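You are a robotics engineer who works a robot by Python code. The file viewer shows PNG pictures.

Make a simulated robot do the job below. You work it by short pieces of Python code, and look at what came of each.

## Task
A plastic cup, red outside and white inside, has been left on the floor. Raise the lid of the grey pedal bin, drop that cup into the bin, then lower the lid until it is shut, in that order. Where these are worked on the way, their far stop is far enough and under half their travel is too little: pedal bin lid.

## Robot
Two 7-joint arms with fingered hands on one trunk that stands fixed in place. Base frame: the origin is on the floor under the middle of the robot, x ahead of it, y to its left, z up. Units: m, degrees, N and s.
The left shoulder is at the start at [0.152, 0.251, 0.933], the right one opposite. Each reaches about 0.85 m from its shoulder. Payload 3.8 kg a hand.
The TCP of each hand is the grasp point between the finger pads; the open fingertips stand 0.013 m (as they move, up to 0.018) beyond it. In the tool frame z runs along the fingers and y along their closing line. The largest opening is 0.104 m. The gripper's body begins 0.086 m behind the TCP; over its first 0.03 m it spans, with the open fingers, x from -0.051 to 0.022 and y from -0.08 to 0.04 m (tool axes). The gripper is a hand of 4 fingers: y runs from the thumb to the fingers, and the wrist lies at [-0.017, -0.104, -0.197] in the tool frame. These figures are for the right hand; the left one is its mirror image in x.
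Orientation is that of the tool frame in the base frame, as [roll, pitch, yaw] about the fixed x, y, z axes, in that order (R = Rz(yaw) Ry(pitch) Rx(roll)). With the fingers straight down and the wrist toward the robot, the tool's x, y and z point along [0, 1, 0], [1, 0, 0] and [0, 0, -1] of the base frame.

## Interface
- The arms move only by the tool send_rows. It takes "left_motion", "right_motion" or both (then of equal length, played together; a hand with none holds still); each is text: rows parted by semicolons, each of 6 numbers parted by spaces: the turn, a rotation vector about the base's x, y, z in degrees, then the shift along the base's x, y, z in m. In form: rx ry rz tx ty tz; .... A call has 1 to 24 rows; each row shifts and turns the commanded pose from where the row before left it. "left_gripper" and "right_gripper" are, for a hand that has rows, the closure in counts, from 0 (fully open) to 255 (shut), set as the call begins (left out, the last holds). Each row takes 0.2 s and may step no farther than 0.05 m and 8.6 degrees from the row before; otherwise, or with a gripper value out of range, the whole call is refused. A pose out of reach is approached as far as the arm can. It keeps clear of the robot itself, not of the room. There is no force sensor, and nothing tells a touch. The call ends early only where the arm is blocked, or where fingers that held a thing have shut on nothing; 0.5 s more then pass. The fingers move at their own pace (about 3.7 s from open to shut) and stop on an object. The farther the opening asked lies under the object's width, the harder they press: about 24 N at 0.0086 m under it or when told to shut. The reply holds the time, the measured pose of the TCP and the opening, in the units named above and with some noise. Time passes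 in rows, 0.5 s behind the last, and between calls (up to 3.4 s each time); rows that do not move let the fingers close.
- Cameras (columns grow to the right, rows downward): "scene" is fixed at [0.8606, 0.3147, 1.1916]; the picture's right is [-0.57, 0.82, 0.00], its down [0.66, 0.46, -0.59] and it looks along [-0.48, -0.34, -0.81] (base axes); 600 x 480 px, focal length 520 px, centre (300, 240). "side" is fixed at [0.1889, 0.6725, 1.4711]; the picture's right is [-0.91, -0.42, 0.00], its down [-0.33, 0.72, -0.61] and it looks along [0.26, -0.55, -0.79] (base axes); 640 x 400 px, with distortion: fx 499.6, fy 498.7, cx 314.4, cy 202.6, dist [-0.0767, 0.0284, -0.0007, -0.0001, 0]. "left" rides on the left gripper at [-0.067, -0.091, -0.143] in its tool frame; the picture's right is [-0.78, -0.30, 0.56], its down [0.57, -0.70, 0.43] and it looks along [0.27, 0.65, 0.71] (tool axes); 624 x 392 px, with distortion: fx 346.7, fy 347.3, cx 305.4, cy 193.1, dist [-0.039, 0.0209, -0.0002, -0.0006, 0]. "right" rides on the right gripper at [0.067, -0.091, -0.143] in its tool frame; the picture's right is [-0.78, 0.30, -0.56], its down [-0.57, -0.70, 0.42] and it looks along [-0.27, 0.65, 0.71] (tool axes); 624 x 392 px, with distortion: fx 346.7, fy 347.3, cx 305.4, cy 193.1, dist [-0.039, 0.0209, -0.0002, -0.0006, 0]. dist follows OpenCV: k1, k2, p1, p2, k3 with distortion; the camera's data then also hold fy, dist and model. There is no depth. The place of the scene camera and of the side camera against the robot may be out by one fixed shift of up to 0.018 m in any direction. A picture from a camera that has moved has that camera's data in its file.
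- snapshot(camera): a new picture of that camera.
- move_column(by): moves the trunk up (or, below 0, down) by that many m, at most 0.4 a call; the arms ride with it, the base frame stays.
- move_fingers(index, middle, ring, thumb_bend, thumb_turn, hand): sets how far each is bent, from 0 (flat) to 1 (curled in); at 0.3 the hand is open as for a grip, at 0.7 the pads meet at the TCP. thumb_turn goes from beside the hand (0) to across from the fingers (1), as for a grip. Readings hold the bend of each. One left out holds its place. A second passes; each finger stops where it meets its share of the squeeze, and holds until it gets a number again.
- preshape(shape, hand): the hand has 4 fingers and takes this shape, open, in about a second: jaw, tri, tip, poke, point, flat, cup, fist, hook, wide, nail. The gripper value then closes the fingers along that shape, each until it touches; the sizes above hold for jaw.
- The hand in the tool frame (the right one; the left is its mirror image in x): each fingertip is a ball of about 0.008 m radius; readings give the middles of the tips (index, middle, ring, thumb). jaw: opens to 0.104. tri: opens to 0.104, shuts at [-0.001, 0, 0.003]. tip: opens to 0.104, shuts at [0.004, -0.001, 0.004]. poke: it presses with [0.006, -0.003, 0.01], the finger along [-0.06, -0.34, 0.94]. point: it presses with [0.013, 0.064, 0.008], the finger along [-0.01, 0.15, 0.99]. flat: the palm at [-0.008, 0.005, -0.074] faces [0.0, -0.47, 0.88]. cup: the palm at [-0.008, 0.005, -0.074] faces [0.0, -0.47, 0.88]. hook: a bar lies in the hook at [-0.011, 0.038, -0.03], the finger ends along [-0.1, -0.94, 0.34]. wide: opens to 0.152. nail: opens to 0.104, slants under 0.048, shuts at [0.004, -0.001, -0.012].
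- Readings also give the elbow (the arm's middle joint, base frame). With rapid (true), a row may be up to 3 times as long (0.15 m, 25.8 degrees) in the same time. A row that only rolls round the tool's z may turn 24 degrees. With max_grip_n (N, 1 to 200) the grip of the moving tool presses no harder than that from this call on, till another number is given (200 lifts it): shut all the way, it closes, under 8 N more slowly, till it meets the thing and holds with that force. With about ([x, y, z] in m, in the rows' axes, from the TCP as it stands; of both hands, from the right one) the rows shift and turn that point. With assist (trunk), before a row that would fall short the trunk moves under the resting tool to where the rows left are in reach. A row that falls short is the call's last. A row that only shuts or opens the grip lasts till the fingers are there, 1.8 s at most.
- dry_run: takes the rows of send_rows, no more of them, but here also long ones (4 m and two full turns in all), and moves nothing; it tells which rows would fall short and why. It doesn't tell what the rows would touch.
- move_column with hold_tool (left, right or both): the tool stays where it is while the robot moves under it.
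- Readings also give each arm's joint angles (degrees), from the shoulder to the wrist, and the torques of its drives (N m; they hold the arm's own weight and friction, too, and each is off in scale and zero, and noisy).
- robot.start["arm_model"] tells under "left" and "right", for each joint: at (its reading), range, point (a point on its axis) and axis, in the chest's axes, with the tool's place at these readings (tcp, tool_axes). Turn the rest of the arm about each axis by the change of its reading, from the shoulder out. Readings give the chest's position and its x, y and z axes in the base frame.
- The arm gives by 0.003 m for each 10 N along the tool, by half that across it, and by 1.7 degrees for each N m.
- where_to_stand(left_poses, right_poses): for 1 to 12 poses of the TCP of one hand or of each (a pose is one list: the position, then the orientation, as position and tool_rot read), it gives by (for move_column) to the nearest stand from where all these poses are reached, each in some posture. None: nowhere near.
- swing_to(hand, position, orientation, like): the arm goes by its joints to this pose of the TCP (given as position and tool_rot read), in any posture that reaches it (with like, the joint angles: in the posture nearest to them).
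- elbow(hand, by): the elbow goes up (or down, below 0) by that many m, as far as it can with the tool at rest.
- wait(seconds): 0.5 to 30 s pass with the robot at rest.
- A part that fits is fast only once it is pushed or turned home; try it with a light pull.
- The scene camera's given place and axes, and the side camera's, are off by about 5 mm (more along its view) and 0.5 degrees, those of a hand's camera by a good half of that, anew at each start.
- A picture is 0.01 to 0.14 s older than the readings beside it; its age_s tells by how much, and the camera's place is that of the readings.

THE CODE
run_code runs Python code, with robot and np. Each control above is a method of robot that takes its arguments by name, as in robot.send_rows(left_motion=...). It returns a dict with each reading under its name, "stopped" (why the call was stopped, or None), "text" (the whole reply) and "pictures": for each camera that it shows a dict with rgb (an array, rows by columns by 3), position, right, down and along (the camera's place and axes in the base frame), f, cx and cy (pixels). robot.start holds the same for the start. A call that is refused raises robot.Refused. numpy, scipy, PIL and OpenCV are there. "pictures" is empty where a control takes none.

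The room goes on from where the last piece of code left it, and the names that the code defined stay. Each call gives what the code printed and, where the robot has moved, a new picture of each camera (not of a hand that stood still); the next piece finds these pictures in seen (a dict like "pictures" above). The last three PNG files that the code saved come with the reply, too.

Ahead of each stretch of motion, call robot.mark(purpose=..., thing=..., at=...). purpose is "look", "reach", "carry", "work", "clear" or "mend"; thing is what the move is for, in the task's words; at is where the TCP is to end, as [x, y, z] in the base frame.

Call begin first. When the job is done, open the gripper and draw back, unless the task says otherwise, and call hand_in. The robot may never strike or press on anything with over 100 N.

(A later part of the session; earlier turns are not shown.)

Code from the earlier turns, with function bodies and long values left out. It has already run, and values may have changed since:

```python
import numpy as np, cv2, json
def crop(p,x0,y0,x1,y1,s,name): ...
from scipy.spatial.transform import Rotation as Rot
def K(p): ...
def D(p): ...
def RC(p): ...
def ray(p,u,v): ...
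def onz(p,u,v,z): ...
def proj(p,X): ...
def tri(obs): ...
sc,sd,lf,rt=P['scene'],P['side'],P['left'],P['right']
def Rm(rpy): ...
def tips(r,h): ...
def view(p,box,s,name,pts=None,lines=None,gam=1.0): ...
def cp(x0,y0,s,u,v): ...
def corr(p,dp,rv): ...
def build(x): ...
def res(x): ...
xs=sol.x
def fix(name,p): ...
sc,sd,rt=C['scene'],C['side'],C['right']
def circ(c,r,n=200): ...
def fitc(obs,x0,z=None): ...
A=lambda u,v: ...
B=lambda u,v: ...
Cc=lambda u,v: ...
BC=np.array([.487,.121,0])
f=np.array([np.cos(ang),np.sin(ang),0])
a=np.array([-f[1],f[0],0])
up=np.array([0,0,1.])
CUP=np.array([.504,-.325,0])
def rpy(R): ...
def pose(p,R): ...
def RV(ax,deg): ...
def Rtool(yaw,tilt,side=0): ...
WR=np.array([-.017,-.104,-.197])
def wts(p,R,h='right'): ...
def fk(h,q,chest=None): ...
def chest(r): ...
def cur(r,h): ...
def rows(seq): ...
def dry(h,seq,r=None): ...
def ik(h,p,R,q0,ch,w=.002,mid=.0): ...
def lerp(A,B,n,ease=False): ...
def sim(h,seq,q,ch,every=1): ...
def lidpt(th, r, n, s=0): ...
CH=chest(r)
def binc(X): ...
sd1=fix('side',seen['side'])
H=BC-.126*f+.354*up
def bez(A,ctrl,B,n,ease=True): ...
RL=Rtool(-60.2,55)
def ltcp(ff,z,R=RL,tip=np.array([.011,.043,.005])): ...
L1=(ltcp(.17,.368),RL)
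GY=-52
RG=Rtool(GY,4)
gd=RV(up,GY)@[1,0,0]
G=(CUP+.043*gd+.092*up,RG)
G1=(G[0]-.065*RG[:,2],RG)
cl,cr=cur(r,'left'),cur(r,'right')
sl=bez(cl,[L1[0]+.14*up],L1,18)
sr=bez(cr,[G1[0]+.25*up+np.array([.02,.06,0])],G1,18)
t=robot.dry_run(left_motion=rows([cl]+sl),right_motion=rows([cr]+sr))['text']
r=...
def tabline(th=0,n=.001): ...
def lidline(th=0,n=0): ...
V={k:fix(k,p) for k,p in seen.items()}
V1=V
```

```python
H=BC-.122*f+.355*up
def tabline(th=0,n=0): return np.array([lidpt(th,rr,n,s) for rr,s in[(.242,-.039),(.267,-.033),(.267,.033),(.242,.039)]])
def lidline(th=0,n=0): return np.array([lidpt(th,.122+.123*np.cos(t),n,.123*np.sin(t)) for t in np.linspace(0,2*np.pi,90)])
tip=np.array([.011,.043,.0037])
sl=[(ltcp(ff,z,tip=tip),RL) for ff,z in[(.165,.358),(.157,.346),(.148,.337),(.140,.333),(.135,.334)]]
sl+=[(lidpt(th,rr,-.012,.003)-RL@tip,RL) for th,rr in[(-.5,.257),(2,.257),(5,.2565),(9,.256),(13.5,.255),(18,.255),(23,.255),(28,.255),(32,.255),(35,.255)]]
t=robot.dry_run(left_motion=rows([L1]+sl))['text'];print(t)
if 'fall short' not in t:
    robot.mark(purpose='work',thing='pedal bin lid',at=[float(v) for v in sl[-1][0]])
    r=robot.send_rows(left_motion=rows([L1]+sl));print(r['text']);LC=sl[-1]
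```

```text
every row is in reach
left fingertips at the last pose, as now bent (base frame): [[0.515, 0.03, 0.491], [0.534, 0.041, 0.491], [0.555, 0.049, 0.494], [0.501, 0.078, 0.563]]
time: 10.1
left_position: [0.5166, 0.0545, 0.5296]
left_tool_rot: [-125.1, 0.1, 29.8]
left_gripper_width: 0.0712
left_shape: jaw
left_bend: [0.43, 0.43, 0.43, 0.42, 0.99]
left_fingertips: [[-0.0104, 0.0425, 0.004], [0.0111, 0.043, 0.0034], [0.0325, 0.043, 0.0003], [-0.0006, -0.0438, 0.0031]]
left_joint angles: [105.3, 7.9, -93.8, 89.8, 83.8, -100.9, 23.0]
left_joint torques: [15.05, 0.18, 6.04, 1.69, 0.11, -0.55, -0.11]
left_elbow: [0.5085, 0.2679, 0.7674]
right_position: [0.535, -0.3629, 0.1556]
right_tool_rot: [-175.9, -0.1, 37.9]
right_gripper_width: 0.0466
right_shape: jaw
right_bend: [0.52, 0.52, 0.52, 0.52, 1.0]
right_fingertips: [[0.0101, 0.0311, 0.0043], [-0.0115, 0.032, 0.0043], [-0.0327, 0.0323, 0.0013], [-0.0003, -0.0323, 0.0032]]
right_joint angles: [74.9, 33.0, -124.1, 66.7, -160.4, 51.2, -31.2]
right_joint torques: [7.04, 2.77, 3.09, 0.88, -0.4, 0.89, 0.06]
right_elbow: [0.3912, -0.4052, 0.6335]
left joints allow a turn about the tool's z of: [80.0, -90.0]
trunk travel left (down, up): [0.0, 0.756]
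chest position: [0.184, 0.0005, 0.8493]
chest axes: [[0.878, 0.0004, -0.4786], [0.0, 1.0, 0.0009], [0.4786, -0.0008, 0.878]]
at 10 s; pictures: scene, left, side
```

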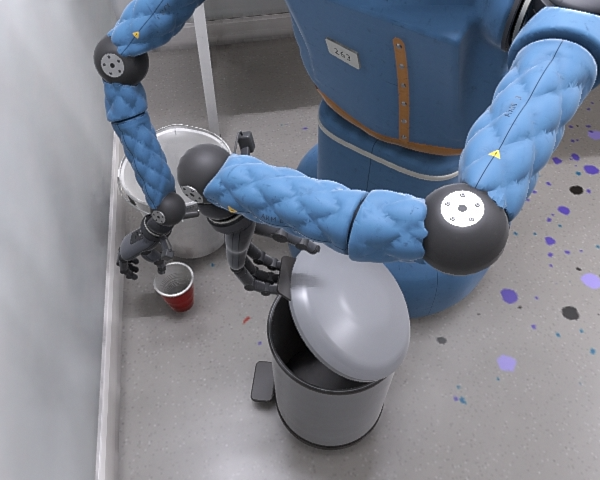

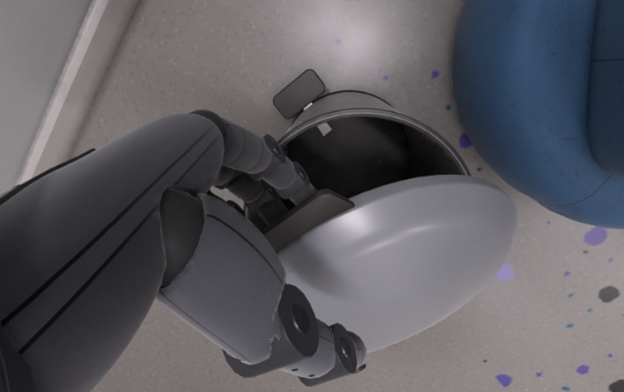

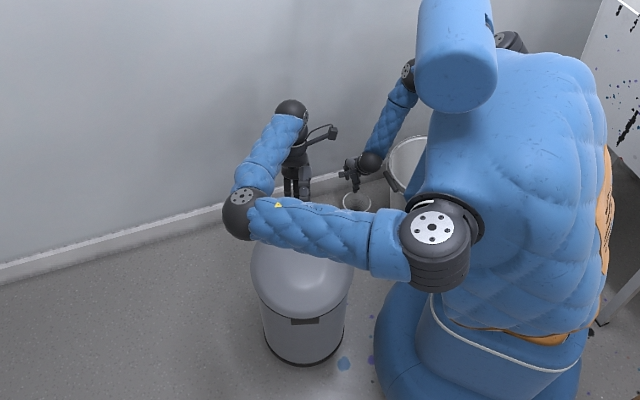

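```python
V={k:fix(k,p) for k,p in seen.items()}
view(V['left'],(220,60,530,360),4,'a.png',tips(r,'left'),[tabline(35),lidline(35),circ(BC+.35*up,.122)],gam=.6)
view(V['scene'],(225,230,425,455),5,'b.png',tips(r,'left'),[tabline(35),lidline(35),circ(BC+.35*up,.122),circ(BC,.125)],gam=.7)
V2=V
```

```text
at 10 s; pictures: a.png, b.png
```

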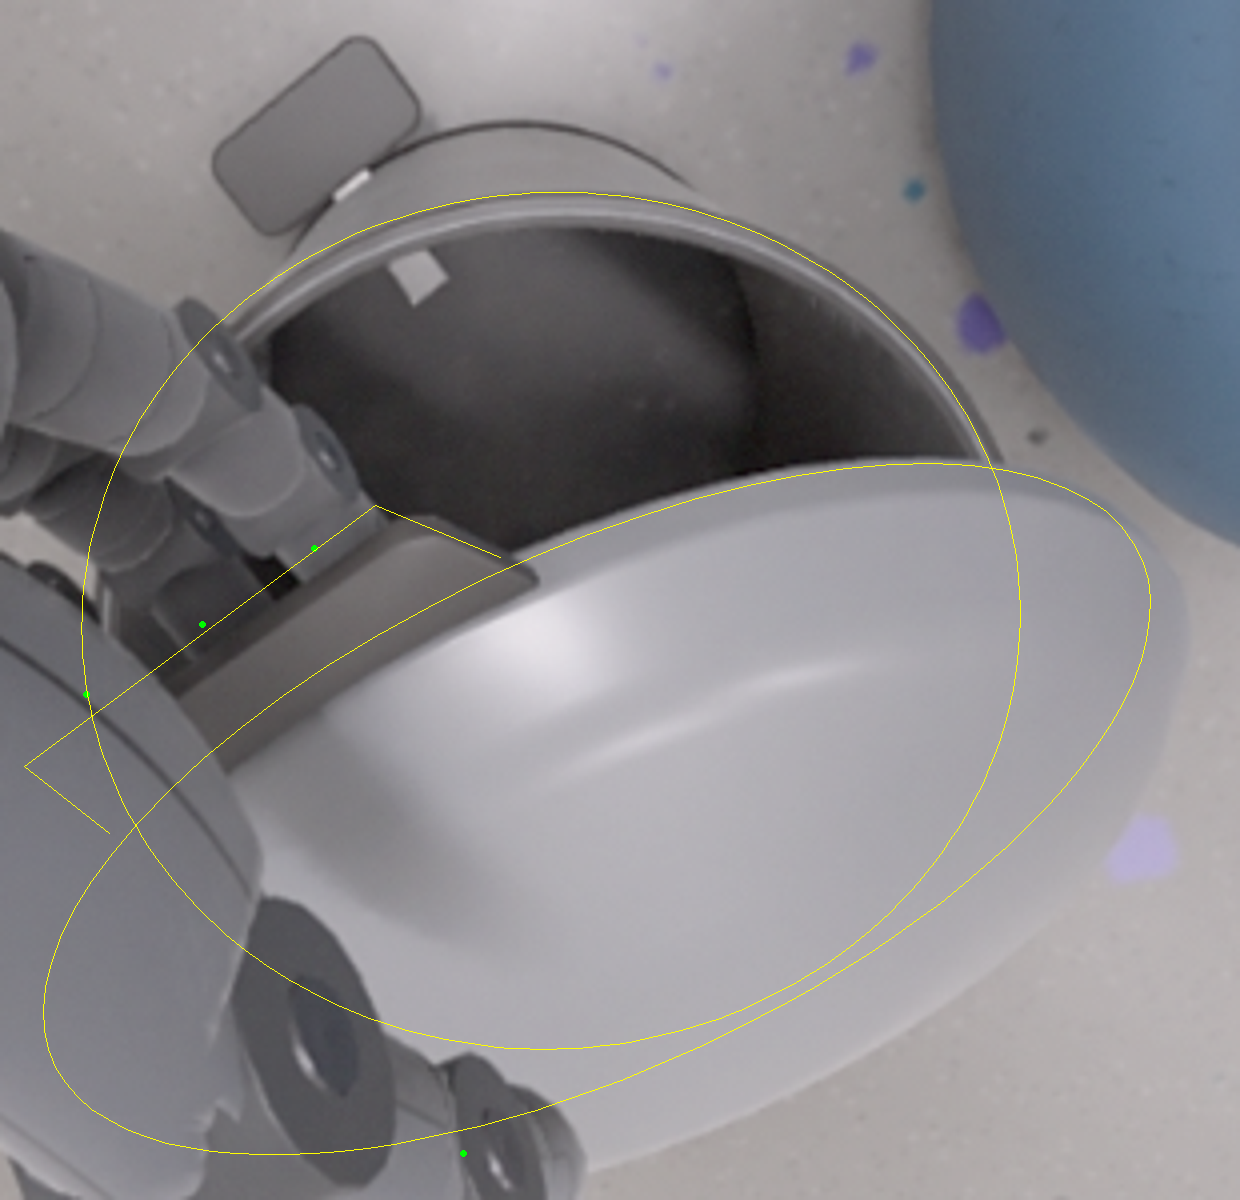

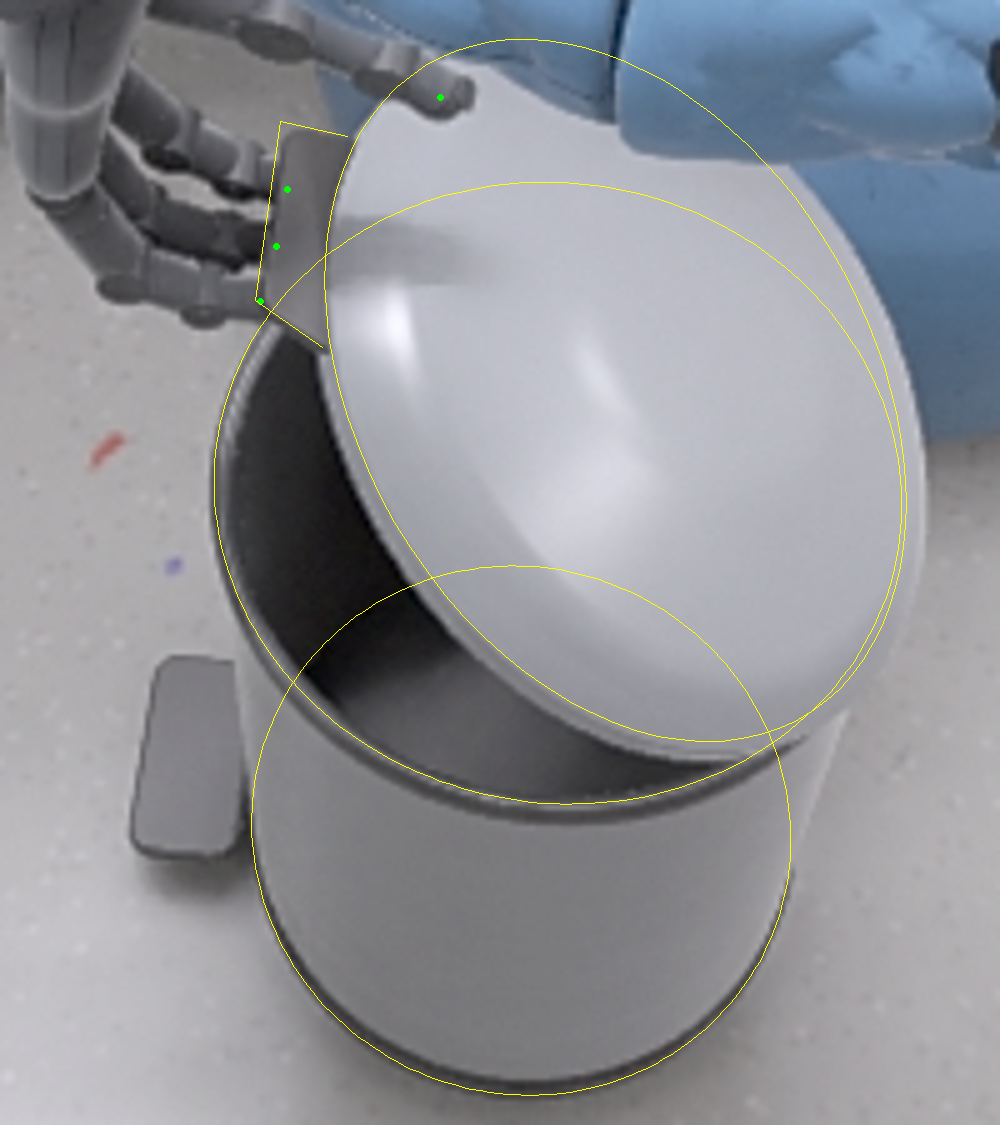

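```python
H=BC-.122*f+.351*up
def tabline(th=0,n=.004): return np.array([lidpt(th,rr,n,s) for rr,s in[(.242,-.039),(.267,-.033),(.267,.033),(.242,.039)]])
def lidpose(th,dl,psi,rr,ty,n=-.008):
    R=RV(a,-th)@RV(up,psi)@Rtool(-60.2,90-dl)
    return lidpt(th,rr,n,.003)-R@np.array([.011,ty,.004]),R
print(lidpose(35,0,0,.2565,.043)[0],LC[0],rpy(lidpose(35,0,0,.2565,.043)[1]))
N=13;sl=[]
for i in range(1,N+1):
    t=i/N;e=.4*t+.6*t*t*(3-2*t)
    sl.append(lidpose(35+37*e,-15*min(1,1.5*t),10*e,.2565-.006*min(1,2*t),.043-.025*min(1,i/9)))
more=[lidpose(th,-15-(th-72)*.3,10,.2505,.018) for th in(76,80,84,88,92,96,100)]
print(robot.dry_run(left_motion=rows([LC]+sl+more))['text'])
sim('left',sl+more,r['left_joint angles'],CH,2)
t=robot.dry_run(left_motion=rows([LC]+sl))['text'];print(t)
if 'fall short' not in t:
    robot.mark(purpose='work',thing='pedal bin lid',at=[float(v) for v in sl[-1][0]])
    r=robot.send_rows(left_motion=rows([LC]+sl),left_gripper=206);print(r['text']);LC=sl[-1]
    V={k:fix(k,robot.snapshot(camera=k)['pictures'][k]) for k in('left','scene','side')}
    view(V['left'],(200,90,560,392),3,'a.png',tips(r,'left'),[tabline(72),lidline(72),circ(BC+.35*up,.122)],gam=.6)
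    view(V['scene'],(225,200,465,455),4,'b.png',tips(r,'left'),[tabline(72),lidline(72),circ(BC+.35*up,.122),circ(BC,.125)],gam=.7)
```

```text
[0.5155 0.0551 0.5291] [0.5159 0.0544 0.5288] [-125.     0.    29.8]
left hand would fall short: row 19, 20 (row 19: joint 4 at its end (1 is at the shoulder); short by 0.016 m and 3.0 degrees; the last pose is in reach with the trunk moved by 0.05 m; with assist the robot looks for a place from which the rows are in reach)
left fingertips at the last pose, as now bent (base frame): [[0.401, 0.227, 0.597], [0.42, 0.237, 0.594], [0.44, 0.247, 0.594], [0.374, 0.308, 0.616]]
1 [0.512 0.062 0.537] [ 106.    9.  -94.   91.   86. -100.   23.] err 0.000 0.0 elb [0.51 0.27 0.77] wr [ 0.58 -0.01  0.74]
3 [0.504 0.076 0.551] [ 107.   14.  -92.   97.   87. -100.   25.] err 0.000 0.0 elb [0.51 0.3  0.78] wr [0.57 0.01 0.75]
5 [0.494 0.095 0.566] [108.  21. -90. 105.  88. -98.  27.] err 0.000 0.0 elb [0.5  0.34 0.78] wr [0.56 0.04 0.77]
7 [0.482 0.115 0.58 ] [108.  28. -87. 112.  89. -96.  28.] err 0.000 0.0 elb [0.49 0.37 0.79] wr [0.55 0.08 0.79]
9 [0.47  0.137 0.592] [107.  36. -84. 120.  90. -93.  27.] err 0.000 0.0 elb [0.47 0.42 0.79] wr [0.53 0.12 0.81]
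11 [0.46  0.155 0.6  ] [106.  43. -82. 126.  90. -89.  25.] err 0.000 0.0 elb [0.45 0.45 0.79] wr [0.52 0.16 0.82]
13 [0.448 0.176 0.606] [105.  51. -79. 132.  91. -86.  23.] err 0.000 0.0 elb [0.42 0.48 0.8 ] wr [0.5  0.2  0.82]
15 [0.431 0.207 0.612] [104.  63. -77. 139.  92. -81.  17.] err 0.000 0.0 elb [0.37 0.52 0.8 ] wr [0.47 0.25 0.83]
17 [0.413 0.238 0.613] [101.  76. -75. 143.  94. -73.   7.] err 0.000 0.0 elb [0.3  0.56 0.82] wr [0.44 0.3  0.83]
19 [0.395 0.269 0.609] [101.  89. -78. 144.  99. -65.  -9.] err 0.006 0.9 elb [0.23 0.57 0.84] wr [0.42 0.35 0.82]
every row is in reach
left fingertips at the last pose, as now bent (base frame): [[0.461, 0.124, 0.577], [0.479, 0.136, 0.573], [0.499, 0.146, 0.573], [0.438, 0.195, 0.623]]
time: 13.2
left_position: [0.4567, 0.1613, 0.6023]
left_tool_rot: [-146.8, 9.3, 32.9]
left_gripper_width: 0.0215
left_shape: jaw
left_bend: [0.59, 0.59, 0.57, 0.64, 1.0]
left_fingertips: [[-0.0089, 0.0216, 0.0029], [0.0109, 0.0215, 0.0042], [0.0317, 0.0251, 0.0], [-0.0005, -0.0079, 0.0006]]
left_joint angles: [104.7, 45.9, -78.8, 129.2, 90.0, -89.5, 25.6]
left_joint torques: [10.59, 2.39, 5.14, 1.57, -0.05, 0.0, -0.08]
left_elbow: [0.4323, 0.4614, 0.7897]
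right_position: [0.5349, -0.3625, 0.1556]
right_tool_rot: [-175.9, -0.1, 37.9]
right_gripper_width: 0.0466
right_shape: jaw
right_bend: [0.52, 0.52, 0.52, 0.52, 1.0]
right_fingertips: [[0.0101, 0.0311, 0.0043], [-0.0115, 0.032, 0.0043], [-0.0327, 0.0323, 0.0013], [-0.0003, -0.0323, 0.0032]]
right_joint angles: [74.8, 33.0, -124.1, 66.6, -160.4, 51.1, -31.2]
right_joint torques: [7.77, 3.91, 3.28, 0.95, -0.38, 1.09, 0.11]
right_elbow: [0.3918, -0.4047, 0.636]
left joints allow a turn about the tool's z of: [190.0, -170.0]
trunk travel left (down, up): [0.0, 0.756]
chest position: [0.1838, 0.001, 0.8493]
chest axes: [[0.8782, 0.0002, -0.4784], [0.0, 1.0, 0.0003], [0.4784, -0.0003, 0.8782]]
at 13 s; pictures: scene, left, side, a.png, b.png
```

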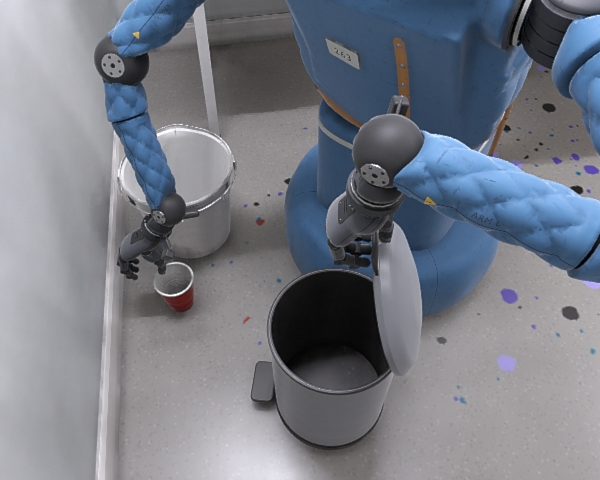

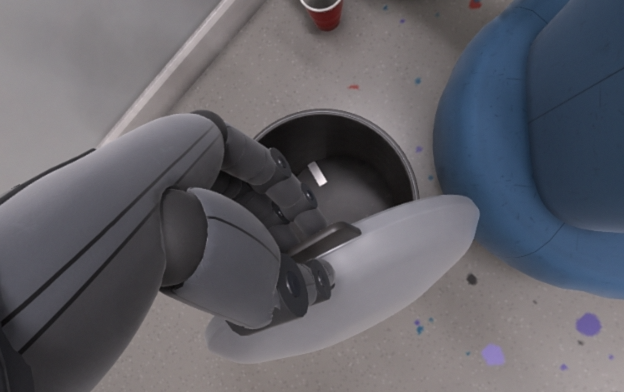

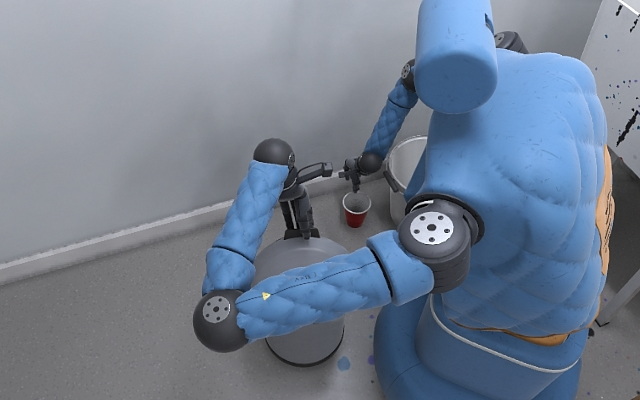

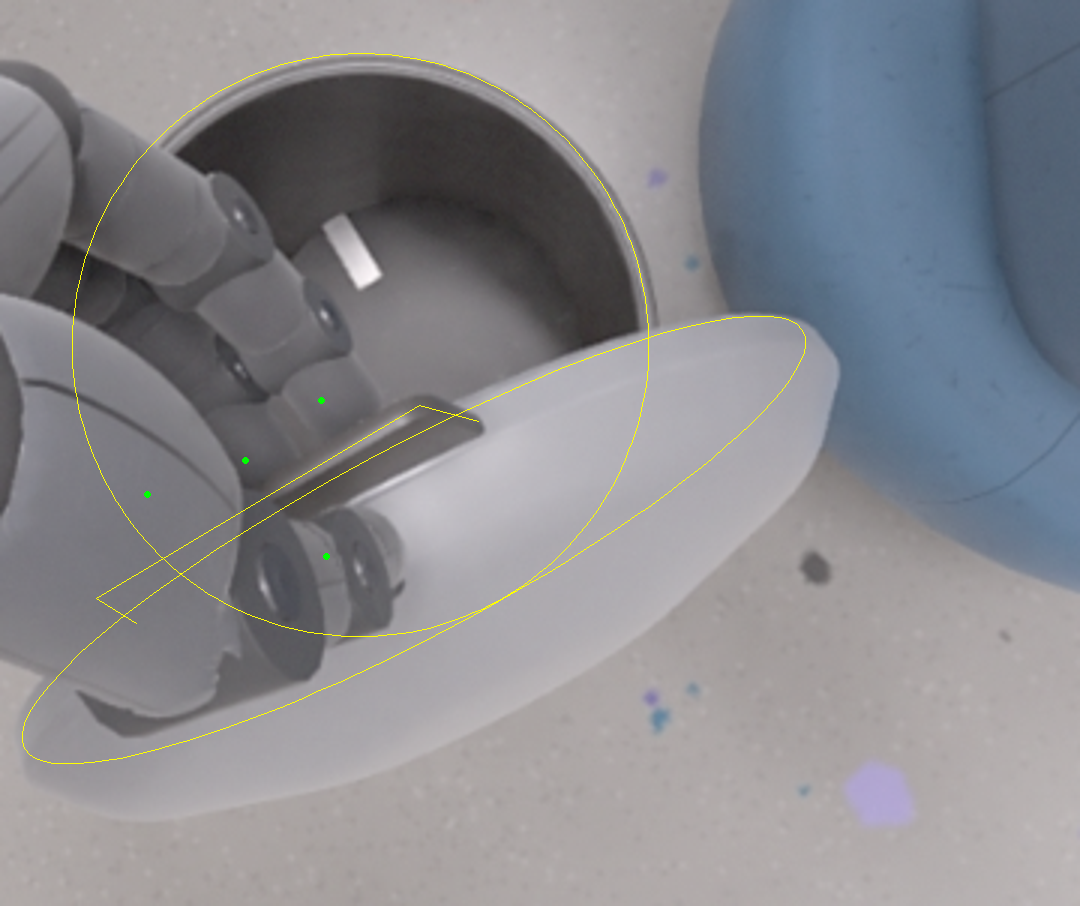

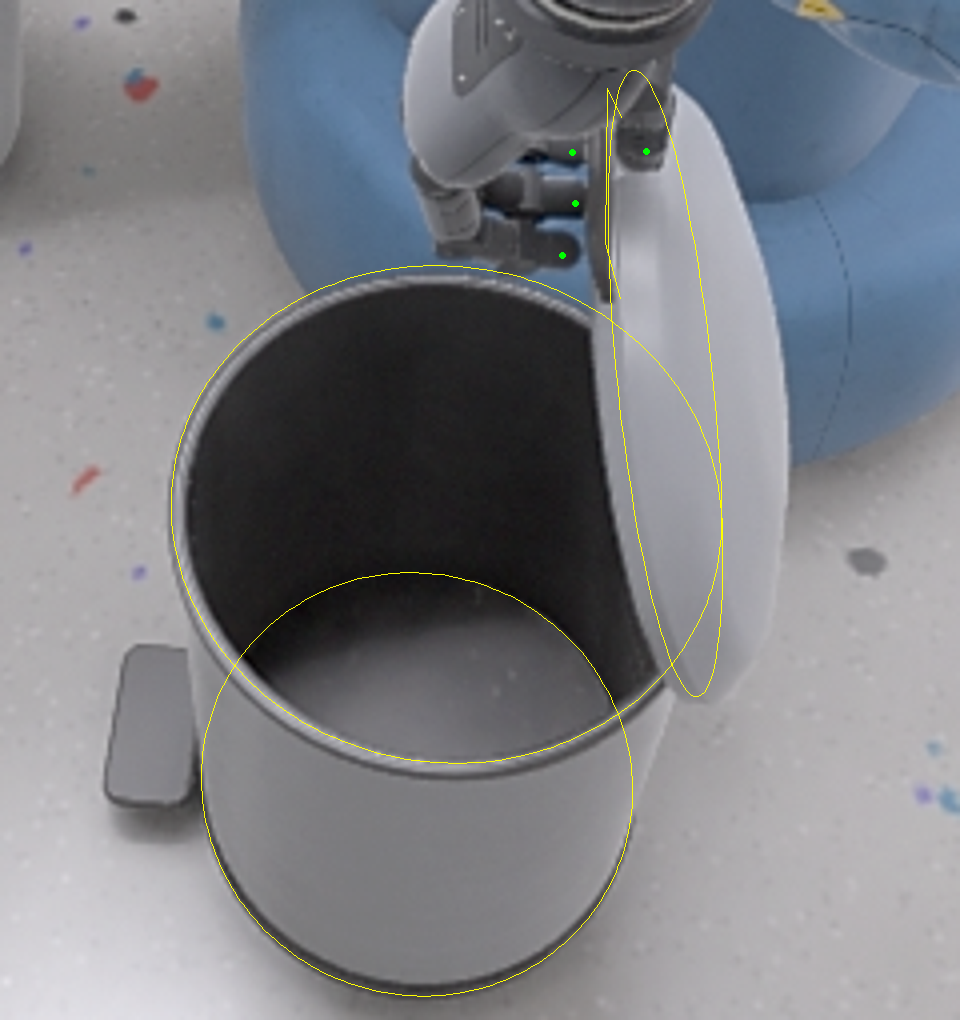

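```python
V3=V
def shift(A,B,box):
    x0,y0,x1,y1=box
    g=lambda p:cv2.GaussianBlur(cv2.cvtColor(p['rgb'],cv2.COLOR_RGB2GRAY).astype(np.float32),(0,0),.8)[y0:y1,x0:x1]
    c,w=cv2.findTransformECC(g(A),g(B),np.eye(2,3,dtype=np.float32),cv2.MOTION_TRANSLATION);return np.round(w[:,2],2),round(c,3)
def snap(ks=('left','scene','side')): return {k:fix(k,robot.snapshot(camera=k)['pictures'][k]) for k in ks}
def binmove(V): return shift(V3['scene'],V['scene'],(262,300,310,390)),shift(V3['scene'],V['scene'],(275,410,385,455))
def brief(r,h): print(r['stopped'],*['%s: %s'%(k,v) for k,v in r.items() if k.startswith(h)],sep='\n')
print('since start',shift(sc,V3['scene'],(275,410,385,455)))
def LP(th): return lidpose(th,-15-max(0,th-72)*.35,10,.2505,.018)
sl=[LP(th) for th in(73.5,75.5,77.5,79,80)]
robot.mark(purpose='work',thing='pedal bin lid',at=[float(v) for v in sl[-1][0]])
r=robot.send_rows(left_motion=rows([LC]+sl));LC=sl[-1];brief(r,'left')
V=snap();print(binmove(V))
view(V['scene'],(225,200,465,455),4,'b.png',tips(r,'left'),[tabline(78.5),lidline(78.5),circ(BC+.35*up,.122),circ(BC,.125)],gam=.7)
```

```text
since start (array([ 0.93, -0.05], dtype=float32), 0.972)
None
left_position: [0.4378, 0.1922, 0.6116]
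left_tool_rot: [-152.0, 10.0, 31.4]
left_gripper_width: 0.0189
left_shape: jaw
left_bend: [0.62, 0.63, 0.62, 0.63, 1.0]
left_fingertips: [[-0.0082, 0.0179, 0.0043], [0.0117, 0.0171, 0.0041], [0.0307, 0.0189, -0.0001], [0.0007, -0.0179, 0.0029]]
left_joint angles: [102.9, 56.7, -75.3, 136.4, 91.4, -85.3, 20.6]
left_joint torques: [9.81, 2.07, 5.11, 1.09, 0.06, 0.13, -0.03]
left_elbow: [0.3884, 0.503, 0.7944]
left joints allow a turn about the tool's z of: [200.0, -30.0]
((array([-0.03, -0.02], dtype=float32), 0.999), (array([0.11, 0.01], dtype=float32), 0.996))
at 15 s; pictures: scene, left, side, b.png
```

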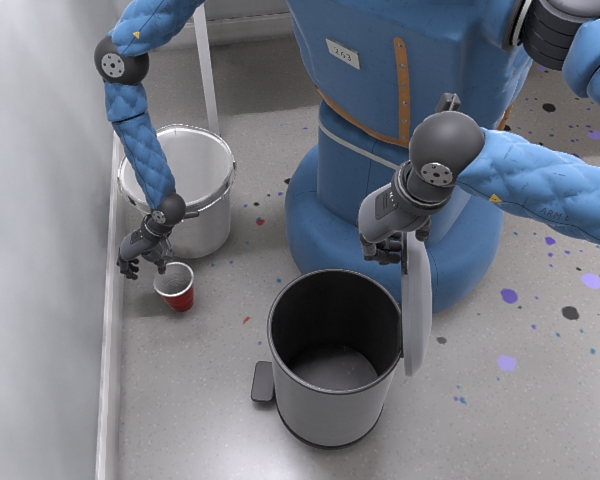

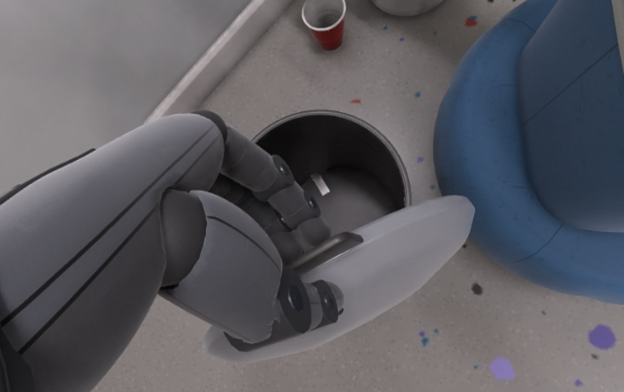

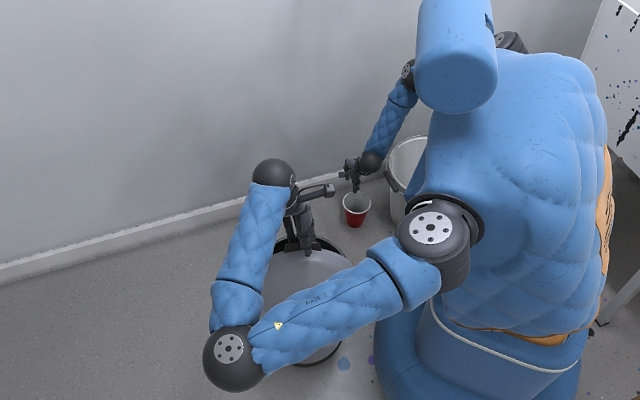

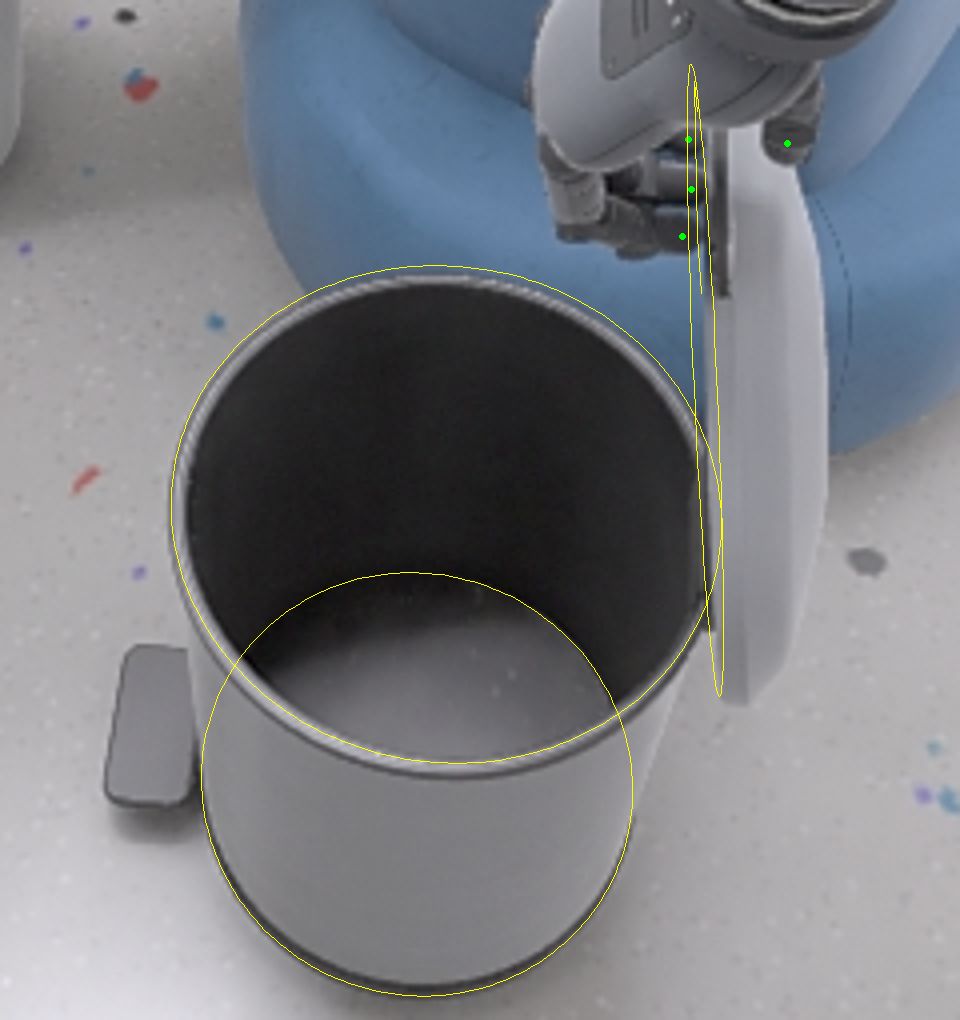

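```python
def LP(th): return lidpose(th,-15-max(0,th-72)*.33,10,float(np.interp(th,[80,87,95],[.2505,.246,.244])),.018)
def lidc(X,th): d=RV(a,th)@(np.array(X)-H); return np.array([d@f,d@up,d@a])
sl=[LP(th) for th in(81.5,83.5,85.5,87)]
robot.mark(purpose='work',thing='pedal bin lid',at=[float(v) for v in sl[-1][0]])
r=robot.send_rows(left_motion=rows([LC]+sl));LC=sl[-1];brief(r,'left')
V=snap();print(binmove(V),[lidc(t,87) for t in tips(r,'left')])
view(V['scene'],(225,200,485,455),4,'b.png',tips(r,'left'),[tabline(87),lidline(87),circ(BC+.35*up,.122),circ(BC,.125)],gam=.7)
```

```text
None
left_position: [0.4215, 0.2185, 0.6078]
left_tool_rot: [-156.8, 10.2, 30.4]
left_gripper_width: 0.019
left_shape: jaw
left_bend: [0.62, 0.62, 0.62, 0.63, 1.0]
left_fingertips: [[-0.0082, 0.0179, 0.0043], [0.0112, 0.0179, 0.0036], [0.0307, 0.0189, -0.0001], [0.0007, -0.0179, 0.0029]]
left_joint angles: [99.7, 67.4, -73.1, 141.5, 91.6, -79.4, 14.2]
left_joint torques: [7.35, 2.91, 4.05, 1.32, -0.09, 0.3, -0.03]
left_elbow: [0.3423, 0.5413, 0.8022]
left joints allow a turn about the tool's z of: [200.0, 0.0]
((array([0.01, 0.01], dtype=float32), 0.999), (array([0.16, 0.05], dtype=float32), 0.989)) [array([ 0.2481, -0.0067, -0.0182]), array([ 0.2453, -0.0069,  0.001 ]), array([ 0.2449, -0.0091,  0.0207]), array([ 0.26  ,  0.0264, -0.0071])]
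at 17 s; pictures: scene, left, side, b.png
```

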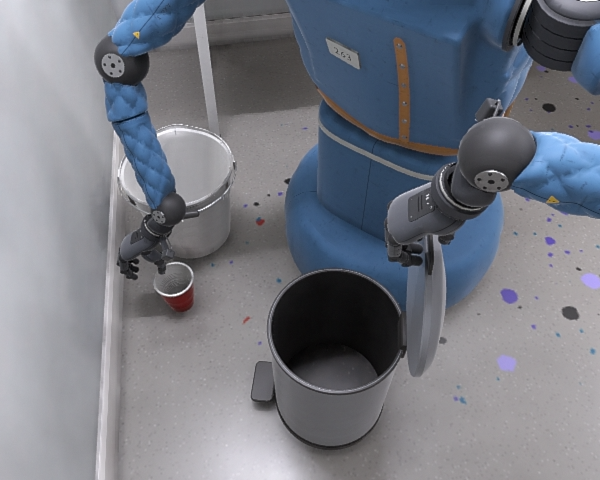

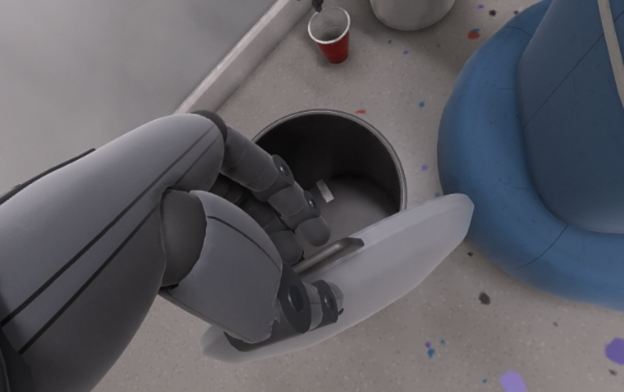

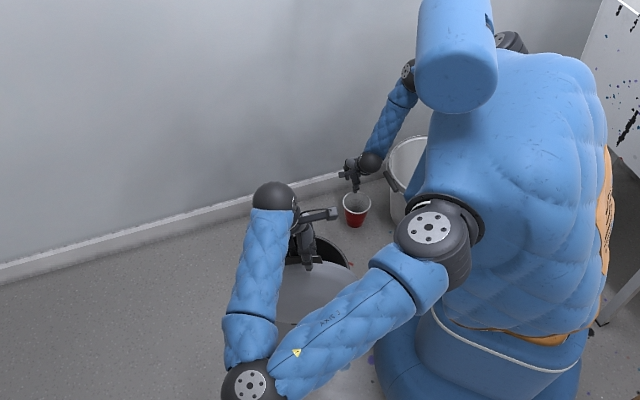

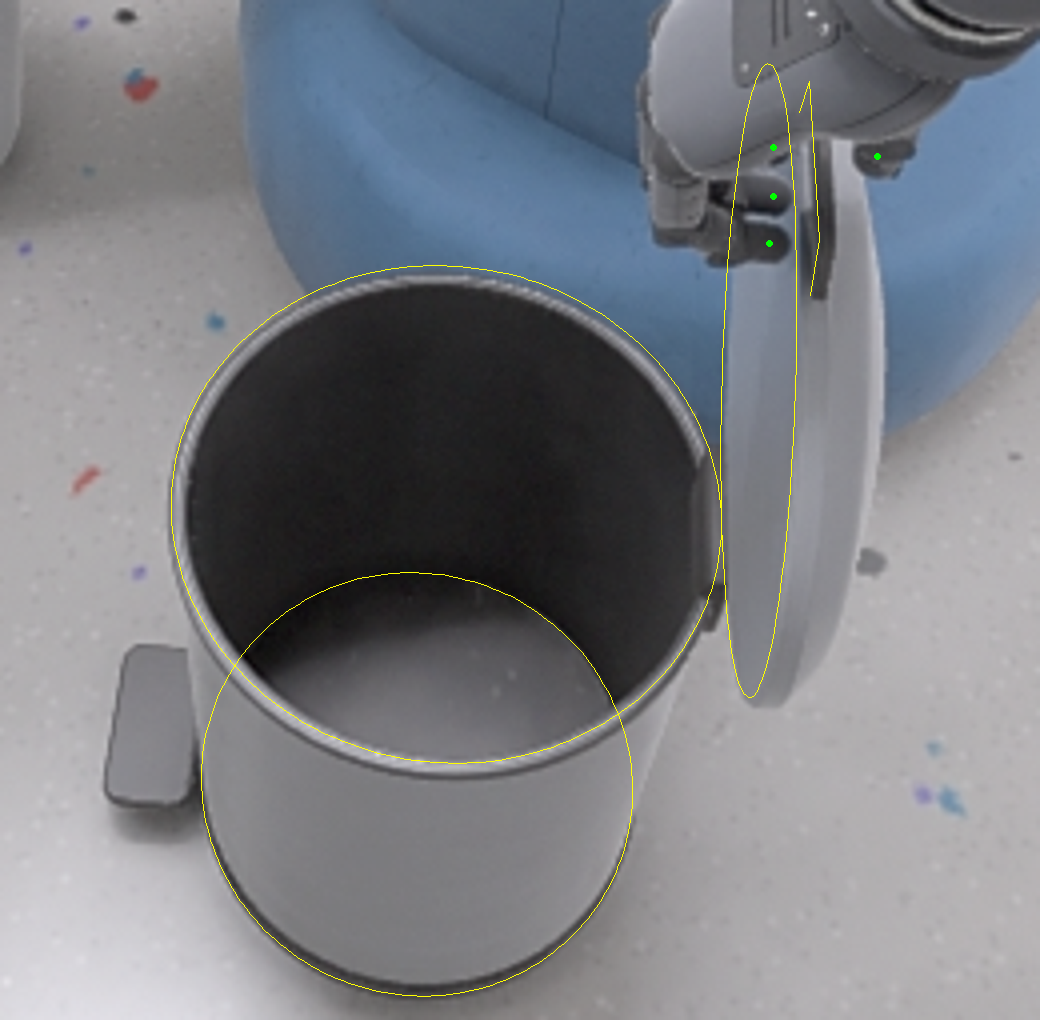

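```python
def LP2(th):
    if th<=87:return LP(th)
    d=th-87;return lidpose(th,-19.95-.6*d,10+.9*d,.246-.00045*d,.018)
ths=(89,91.5,94,96,99,102,105)
print(robot.dry_run(left_motion=rows([LC]+[LP2(t) for t in ths]))['text'])
sim('left',[LP2(t) for t in ths],r['left_joint angles'],CH)
for th in(96,105):
    p,R=LP2(th);print([lidc(p+R@t,th) for t in r['left_fingertips']])
view(seen['left'],(250,180,400,330),7,'a.png',gam=.6)
# cup refit with the hand cameras
E=lambda u,v:(V1['right'],cp(110,170,4,u,v))
print(fitc([E(107,860),E(135,700),E(215,575),E(340,460),E(490,421),E(640,462),E(813,790),E(812,860)],[.5,-.32,.112,.048],.112))
print(fitc([E(107,860),E(135,700),E(215,575),E(340,460),E(490,421),E(640,462),E(813,790),E(812,860),B(265,857),B(380,758),B(470,835),B(350,935),Cc(412,410),Cc(484,354),Cc(557,412),Cc(486,471)],[.5,-.32,.112,.048]))
```

```text
every row is in reach
left fingertips at the last pose, as now bent (base frame): [[0.385, 0.268, 0.591], [0.401, 0.275, 0.583], [0.419, 0.282, 0.578], [0.382, 0.305, 0.596]]
0 [0.42  0.227 0.608] [ 99.  70. -73. 140.  94. -78.  10.] err 0.000 0.0 elb [0.33 0.54 0.8 ] wr [0.46 0.28 0.82]
1 [0.415 0.236 0.608] [ 98.  73. -73. 139.  97. -76.   5.] err 0.000 0.0 elb [0.31 0.55 0.81] wr [0.46 0.29 0.82]
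2 [0.41  0.246 0.606] [ 96.  76. -73. 139. 100. -74.   0.] err 0.000 0.0 elb [0.3  0.56 0.81] wr [0.46 0.31 0.81]
3 [0.406 0.254 0.605] [ 95.  79. -73. 138. 102. -73.  -4.] err 0.000 0.0 elb [0.28 0.56 0.81] wr [0.46 0.32 0.81]
4 [0.401 0.265 0.602] [ 94.  82. -73. 136. 106. -72. -10.] err 0.000 0.0 elb [0.27 0.57 0.82] wr [0.47 0.34 0.8 ]
5 [0.395 0.277 0.599] [ 93.  84. -74. 134. 110. -71. -17.] err 0.000 0.0 elb [0.25 0.57 0.82] wr [0.47 0.36 0.79]
6 [0.39  0.288 0.595] [ 92.  86. -75. 132. 113. -71. -23.] err 0.000 0.0 elb [0.24 0.57 0.83] wr [0.47 0.38 0.78]
[array([ 0.2477, -0.0078, -0.0153]), array([ 0.2423, -0.0081,  0.0033]), array([ 0.239 , -0.0106,  0.0228]), array([ 0.2607,  0.024 , -0.0017])]
[array([ 0.2462, -0.0078, -0.0143]), array([ 0.2382, -0.0081,  0.0034]), array([ 0.232 , -0.0109,  0.022 ]), array([0.2598, 0.0223, 0.0023])]
(array([ 0.4991, -0.3275,  0.112 ,  0.0489]), array([-0.2,  0.4, -0.6,  0.4,  0.2, -0.3, -0.3,  0.3,  0. ]))
(array([ 0.5011, -0.3286,  0.1084,  0.0495]), array([-0.9, -1.1, -2.6, -2. , -2. , -1.6,  1.5,  2.5,  0.1, -0.7,  0.2,
        3. ,  4. ,  1.9, -3.4,  1. ,  0. ]))
at 17 s; pictures: scene, side, a.png
```

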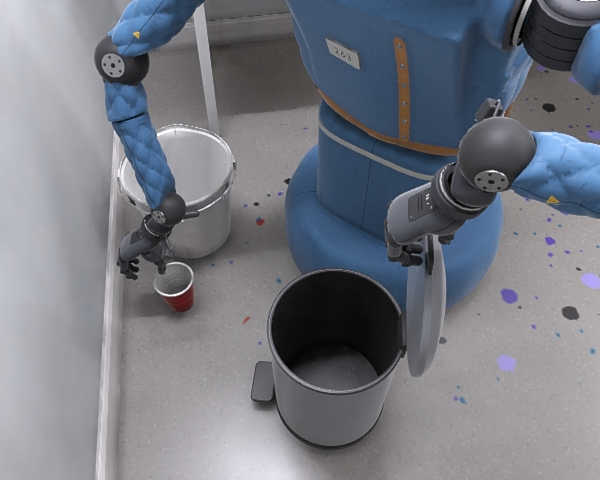

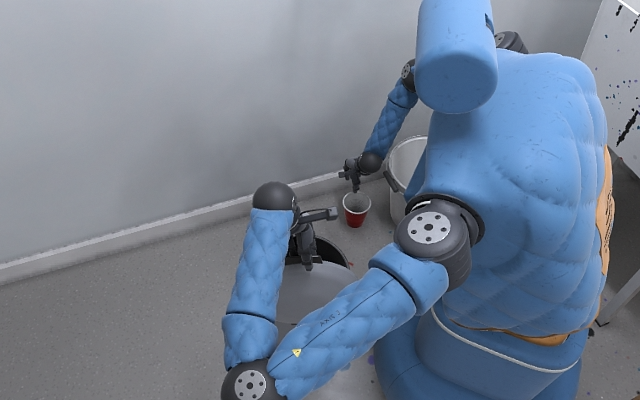

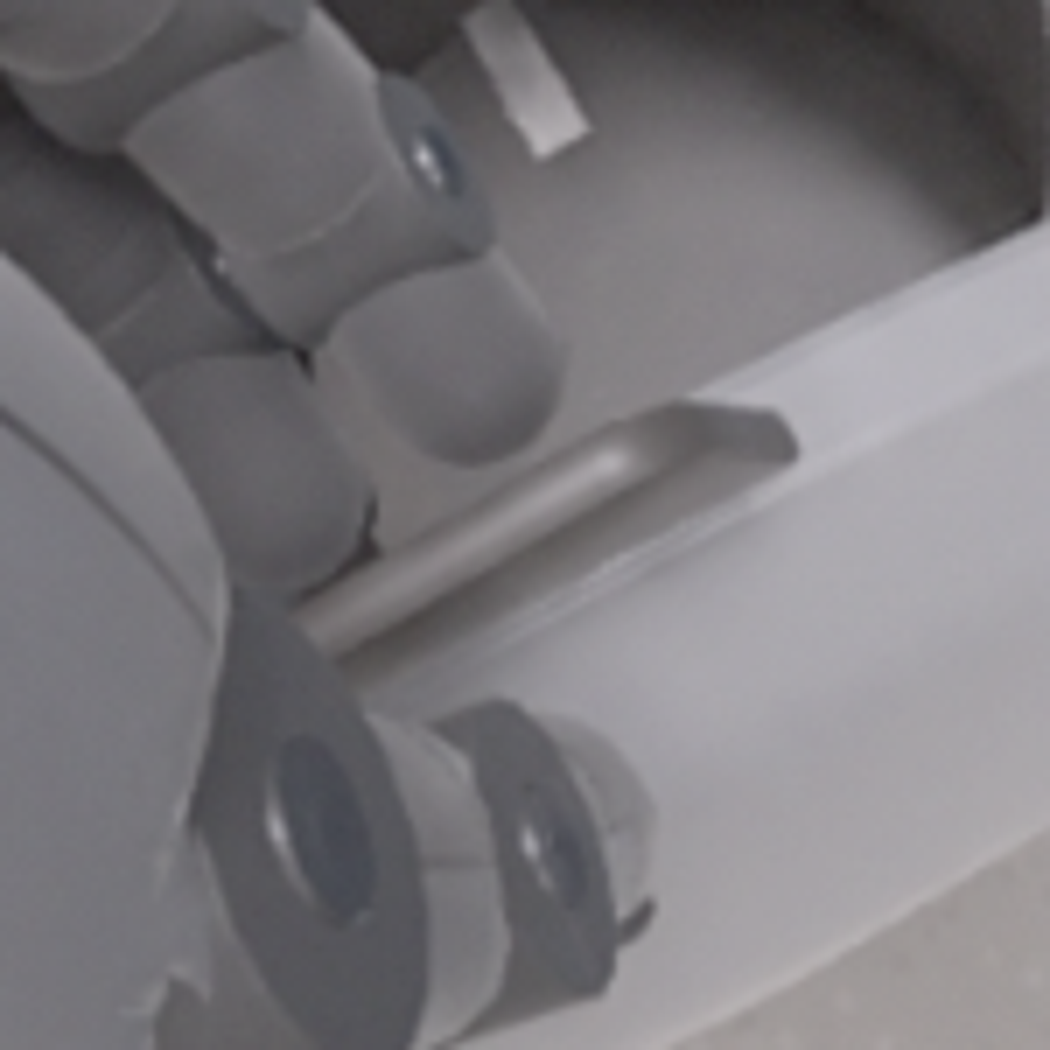

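```python
robot.mark(purpose='work',thing='pedal bin lid',at=[float(v) for v in LP2(95)[0]])
for ths in[(88.7,90.5),(92,93.7,95)]:
    sl=[LP2(th) for th in ths]
    r=robot.send_rows(left_motion=rows([LC]+sl));LC=sl[-1];TH=ths[-1]
    V=snap(('scene',));bm=binmove(V);print(TH,bm,r['stopped'],r['left_bend'])
    if abs(bm[0][0]).max()>.5 or r['stopped']:break
brief(r,'left')
view(V['scene'],(225,200,505,455),4,'b.png',tips(r,'left'),[tabline(TH),lidline(TH),circ(BC+.35*up,.122),circ(BC,.125)],gam=.7)
```

```text
90.5 ((array([0.02, 0.02], dtype=float32), 0.999), (array([0.18, 0.02], dtype=float32), 0.987)) None [0.62, 0.62, 0.62, 0.63, 1.0]
95 ((array([0.05, 0.03], dtype=float32), 0.999), (array([0.18, 0.02], dtype=float32), 0.985)) None [0.62, 0.62, 0.62, 0.63, 1.0]
None
left_position: [0.4082, 0.249, 0.6053]
left_tool_rot: [-160.3, 17.2, 28.4]
left_gripper_width: 0.0191
left_shape: jaw
left_bend: [0.62, 0.62, 0.62, 0.63, 1.0]
left_fingertips: [[-0.0082, 0.0179, 0.0043], [0.0112, 0.0179, 0.0036], [0.0307, 0.0189, -0.0001], [0.0007, -0.0179, 0.0029]]
left_joint angles: [95.5, 77.9, -71.9, 139.2, 100.9, -73.6, -1.1]
left_joint torques: [6.66, 4.83, 4.34, 1.64, 0.25, 0.0, -0.03]
left_elbow: [0.287, 0.5626, 0.8162]
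left joints allow a turn about the tool's z of: [190.0, -10.0]
at 18 s; pictures: scene, left, side, b.png
```

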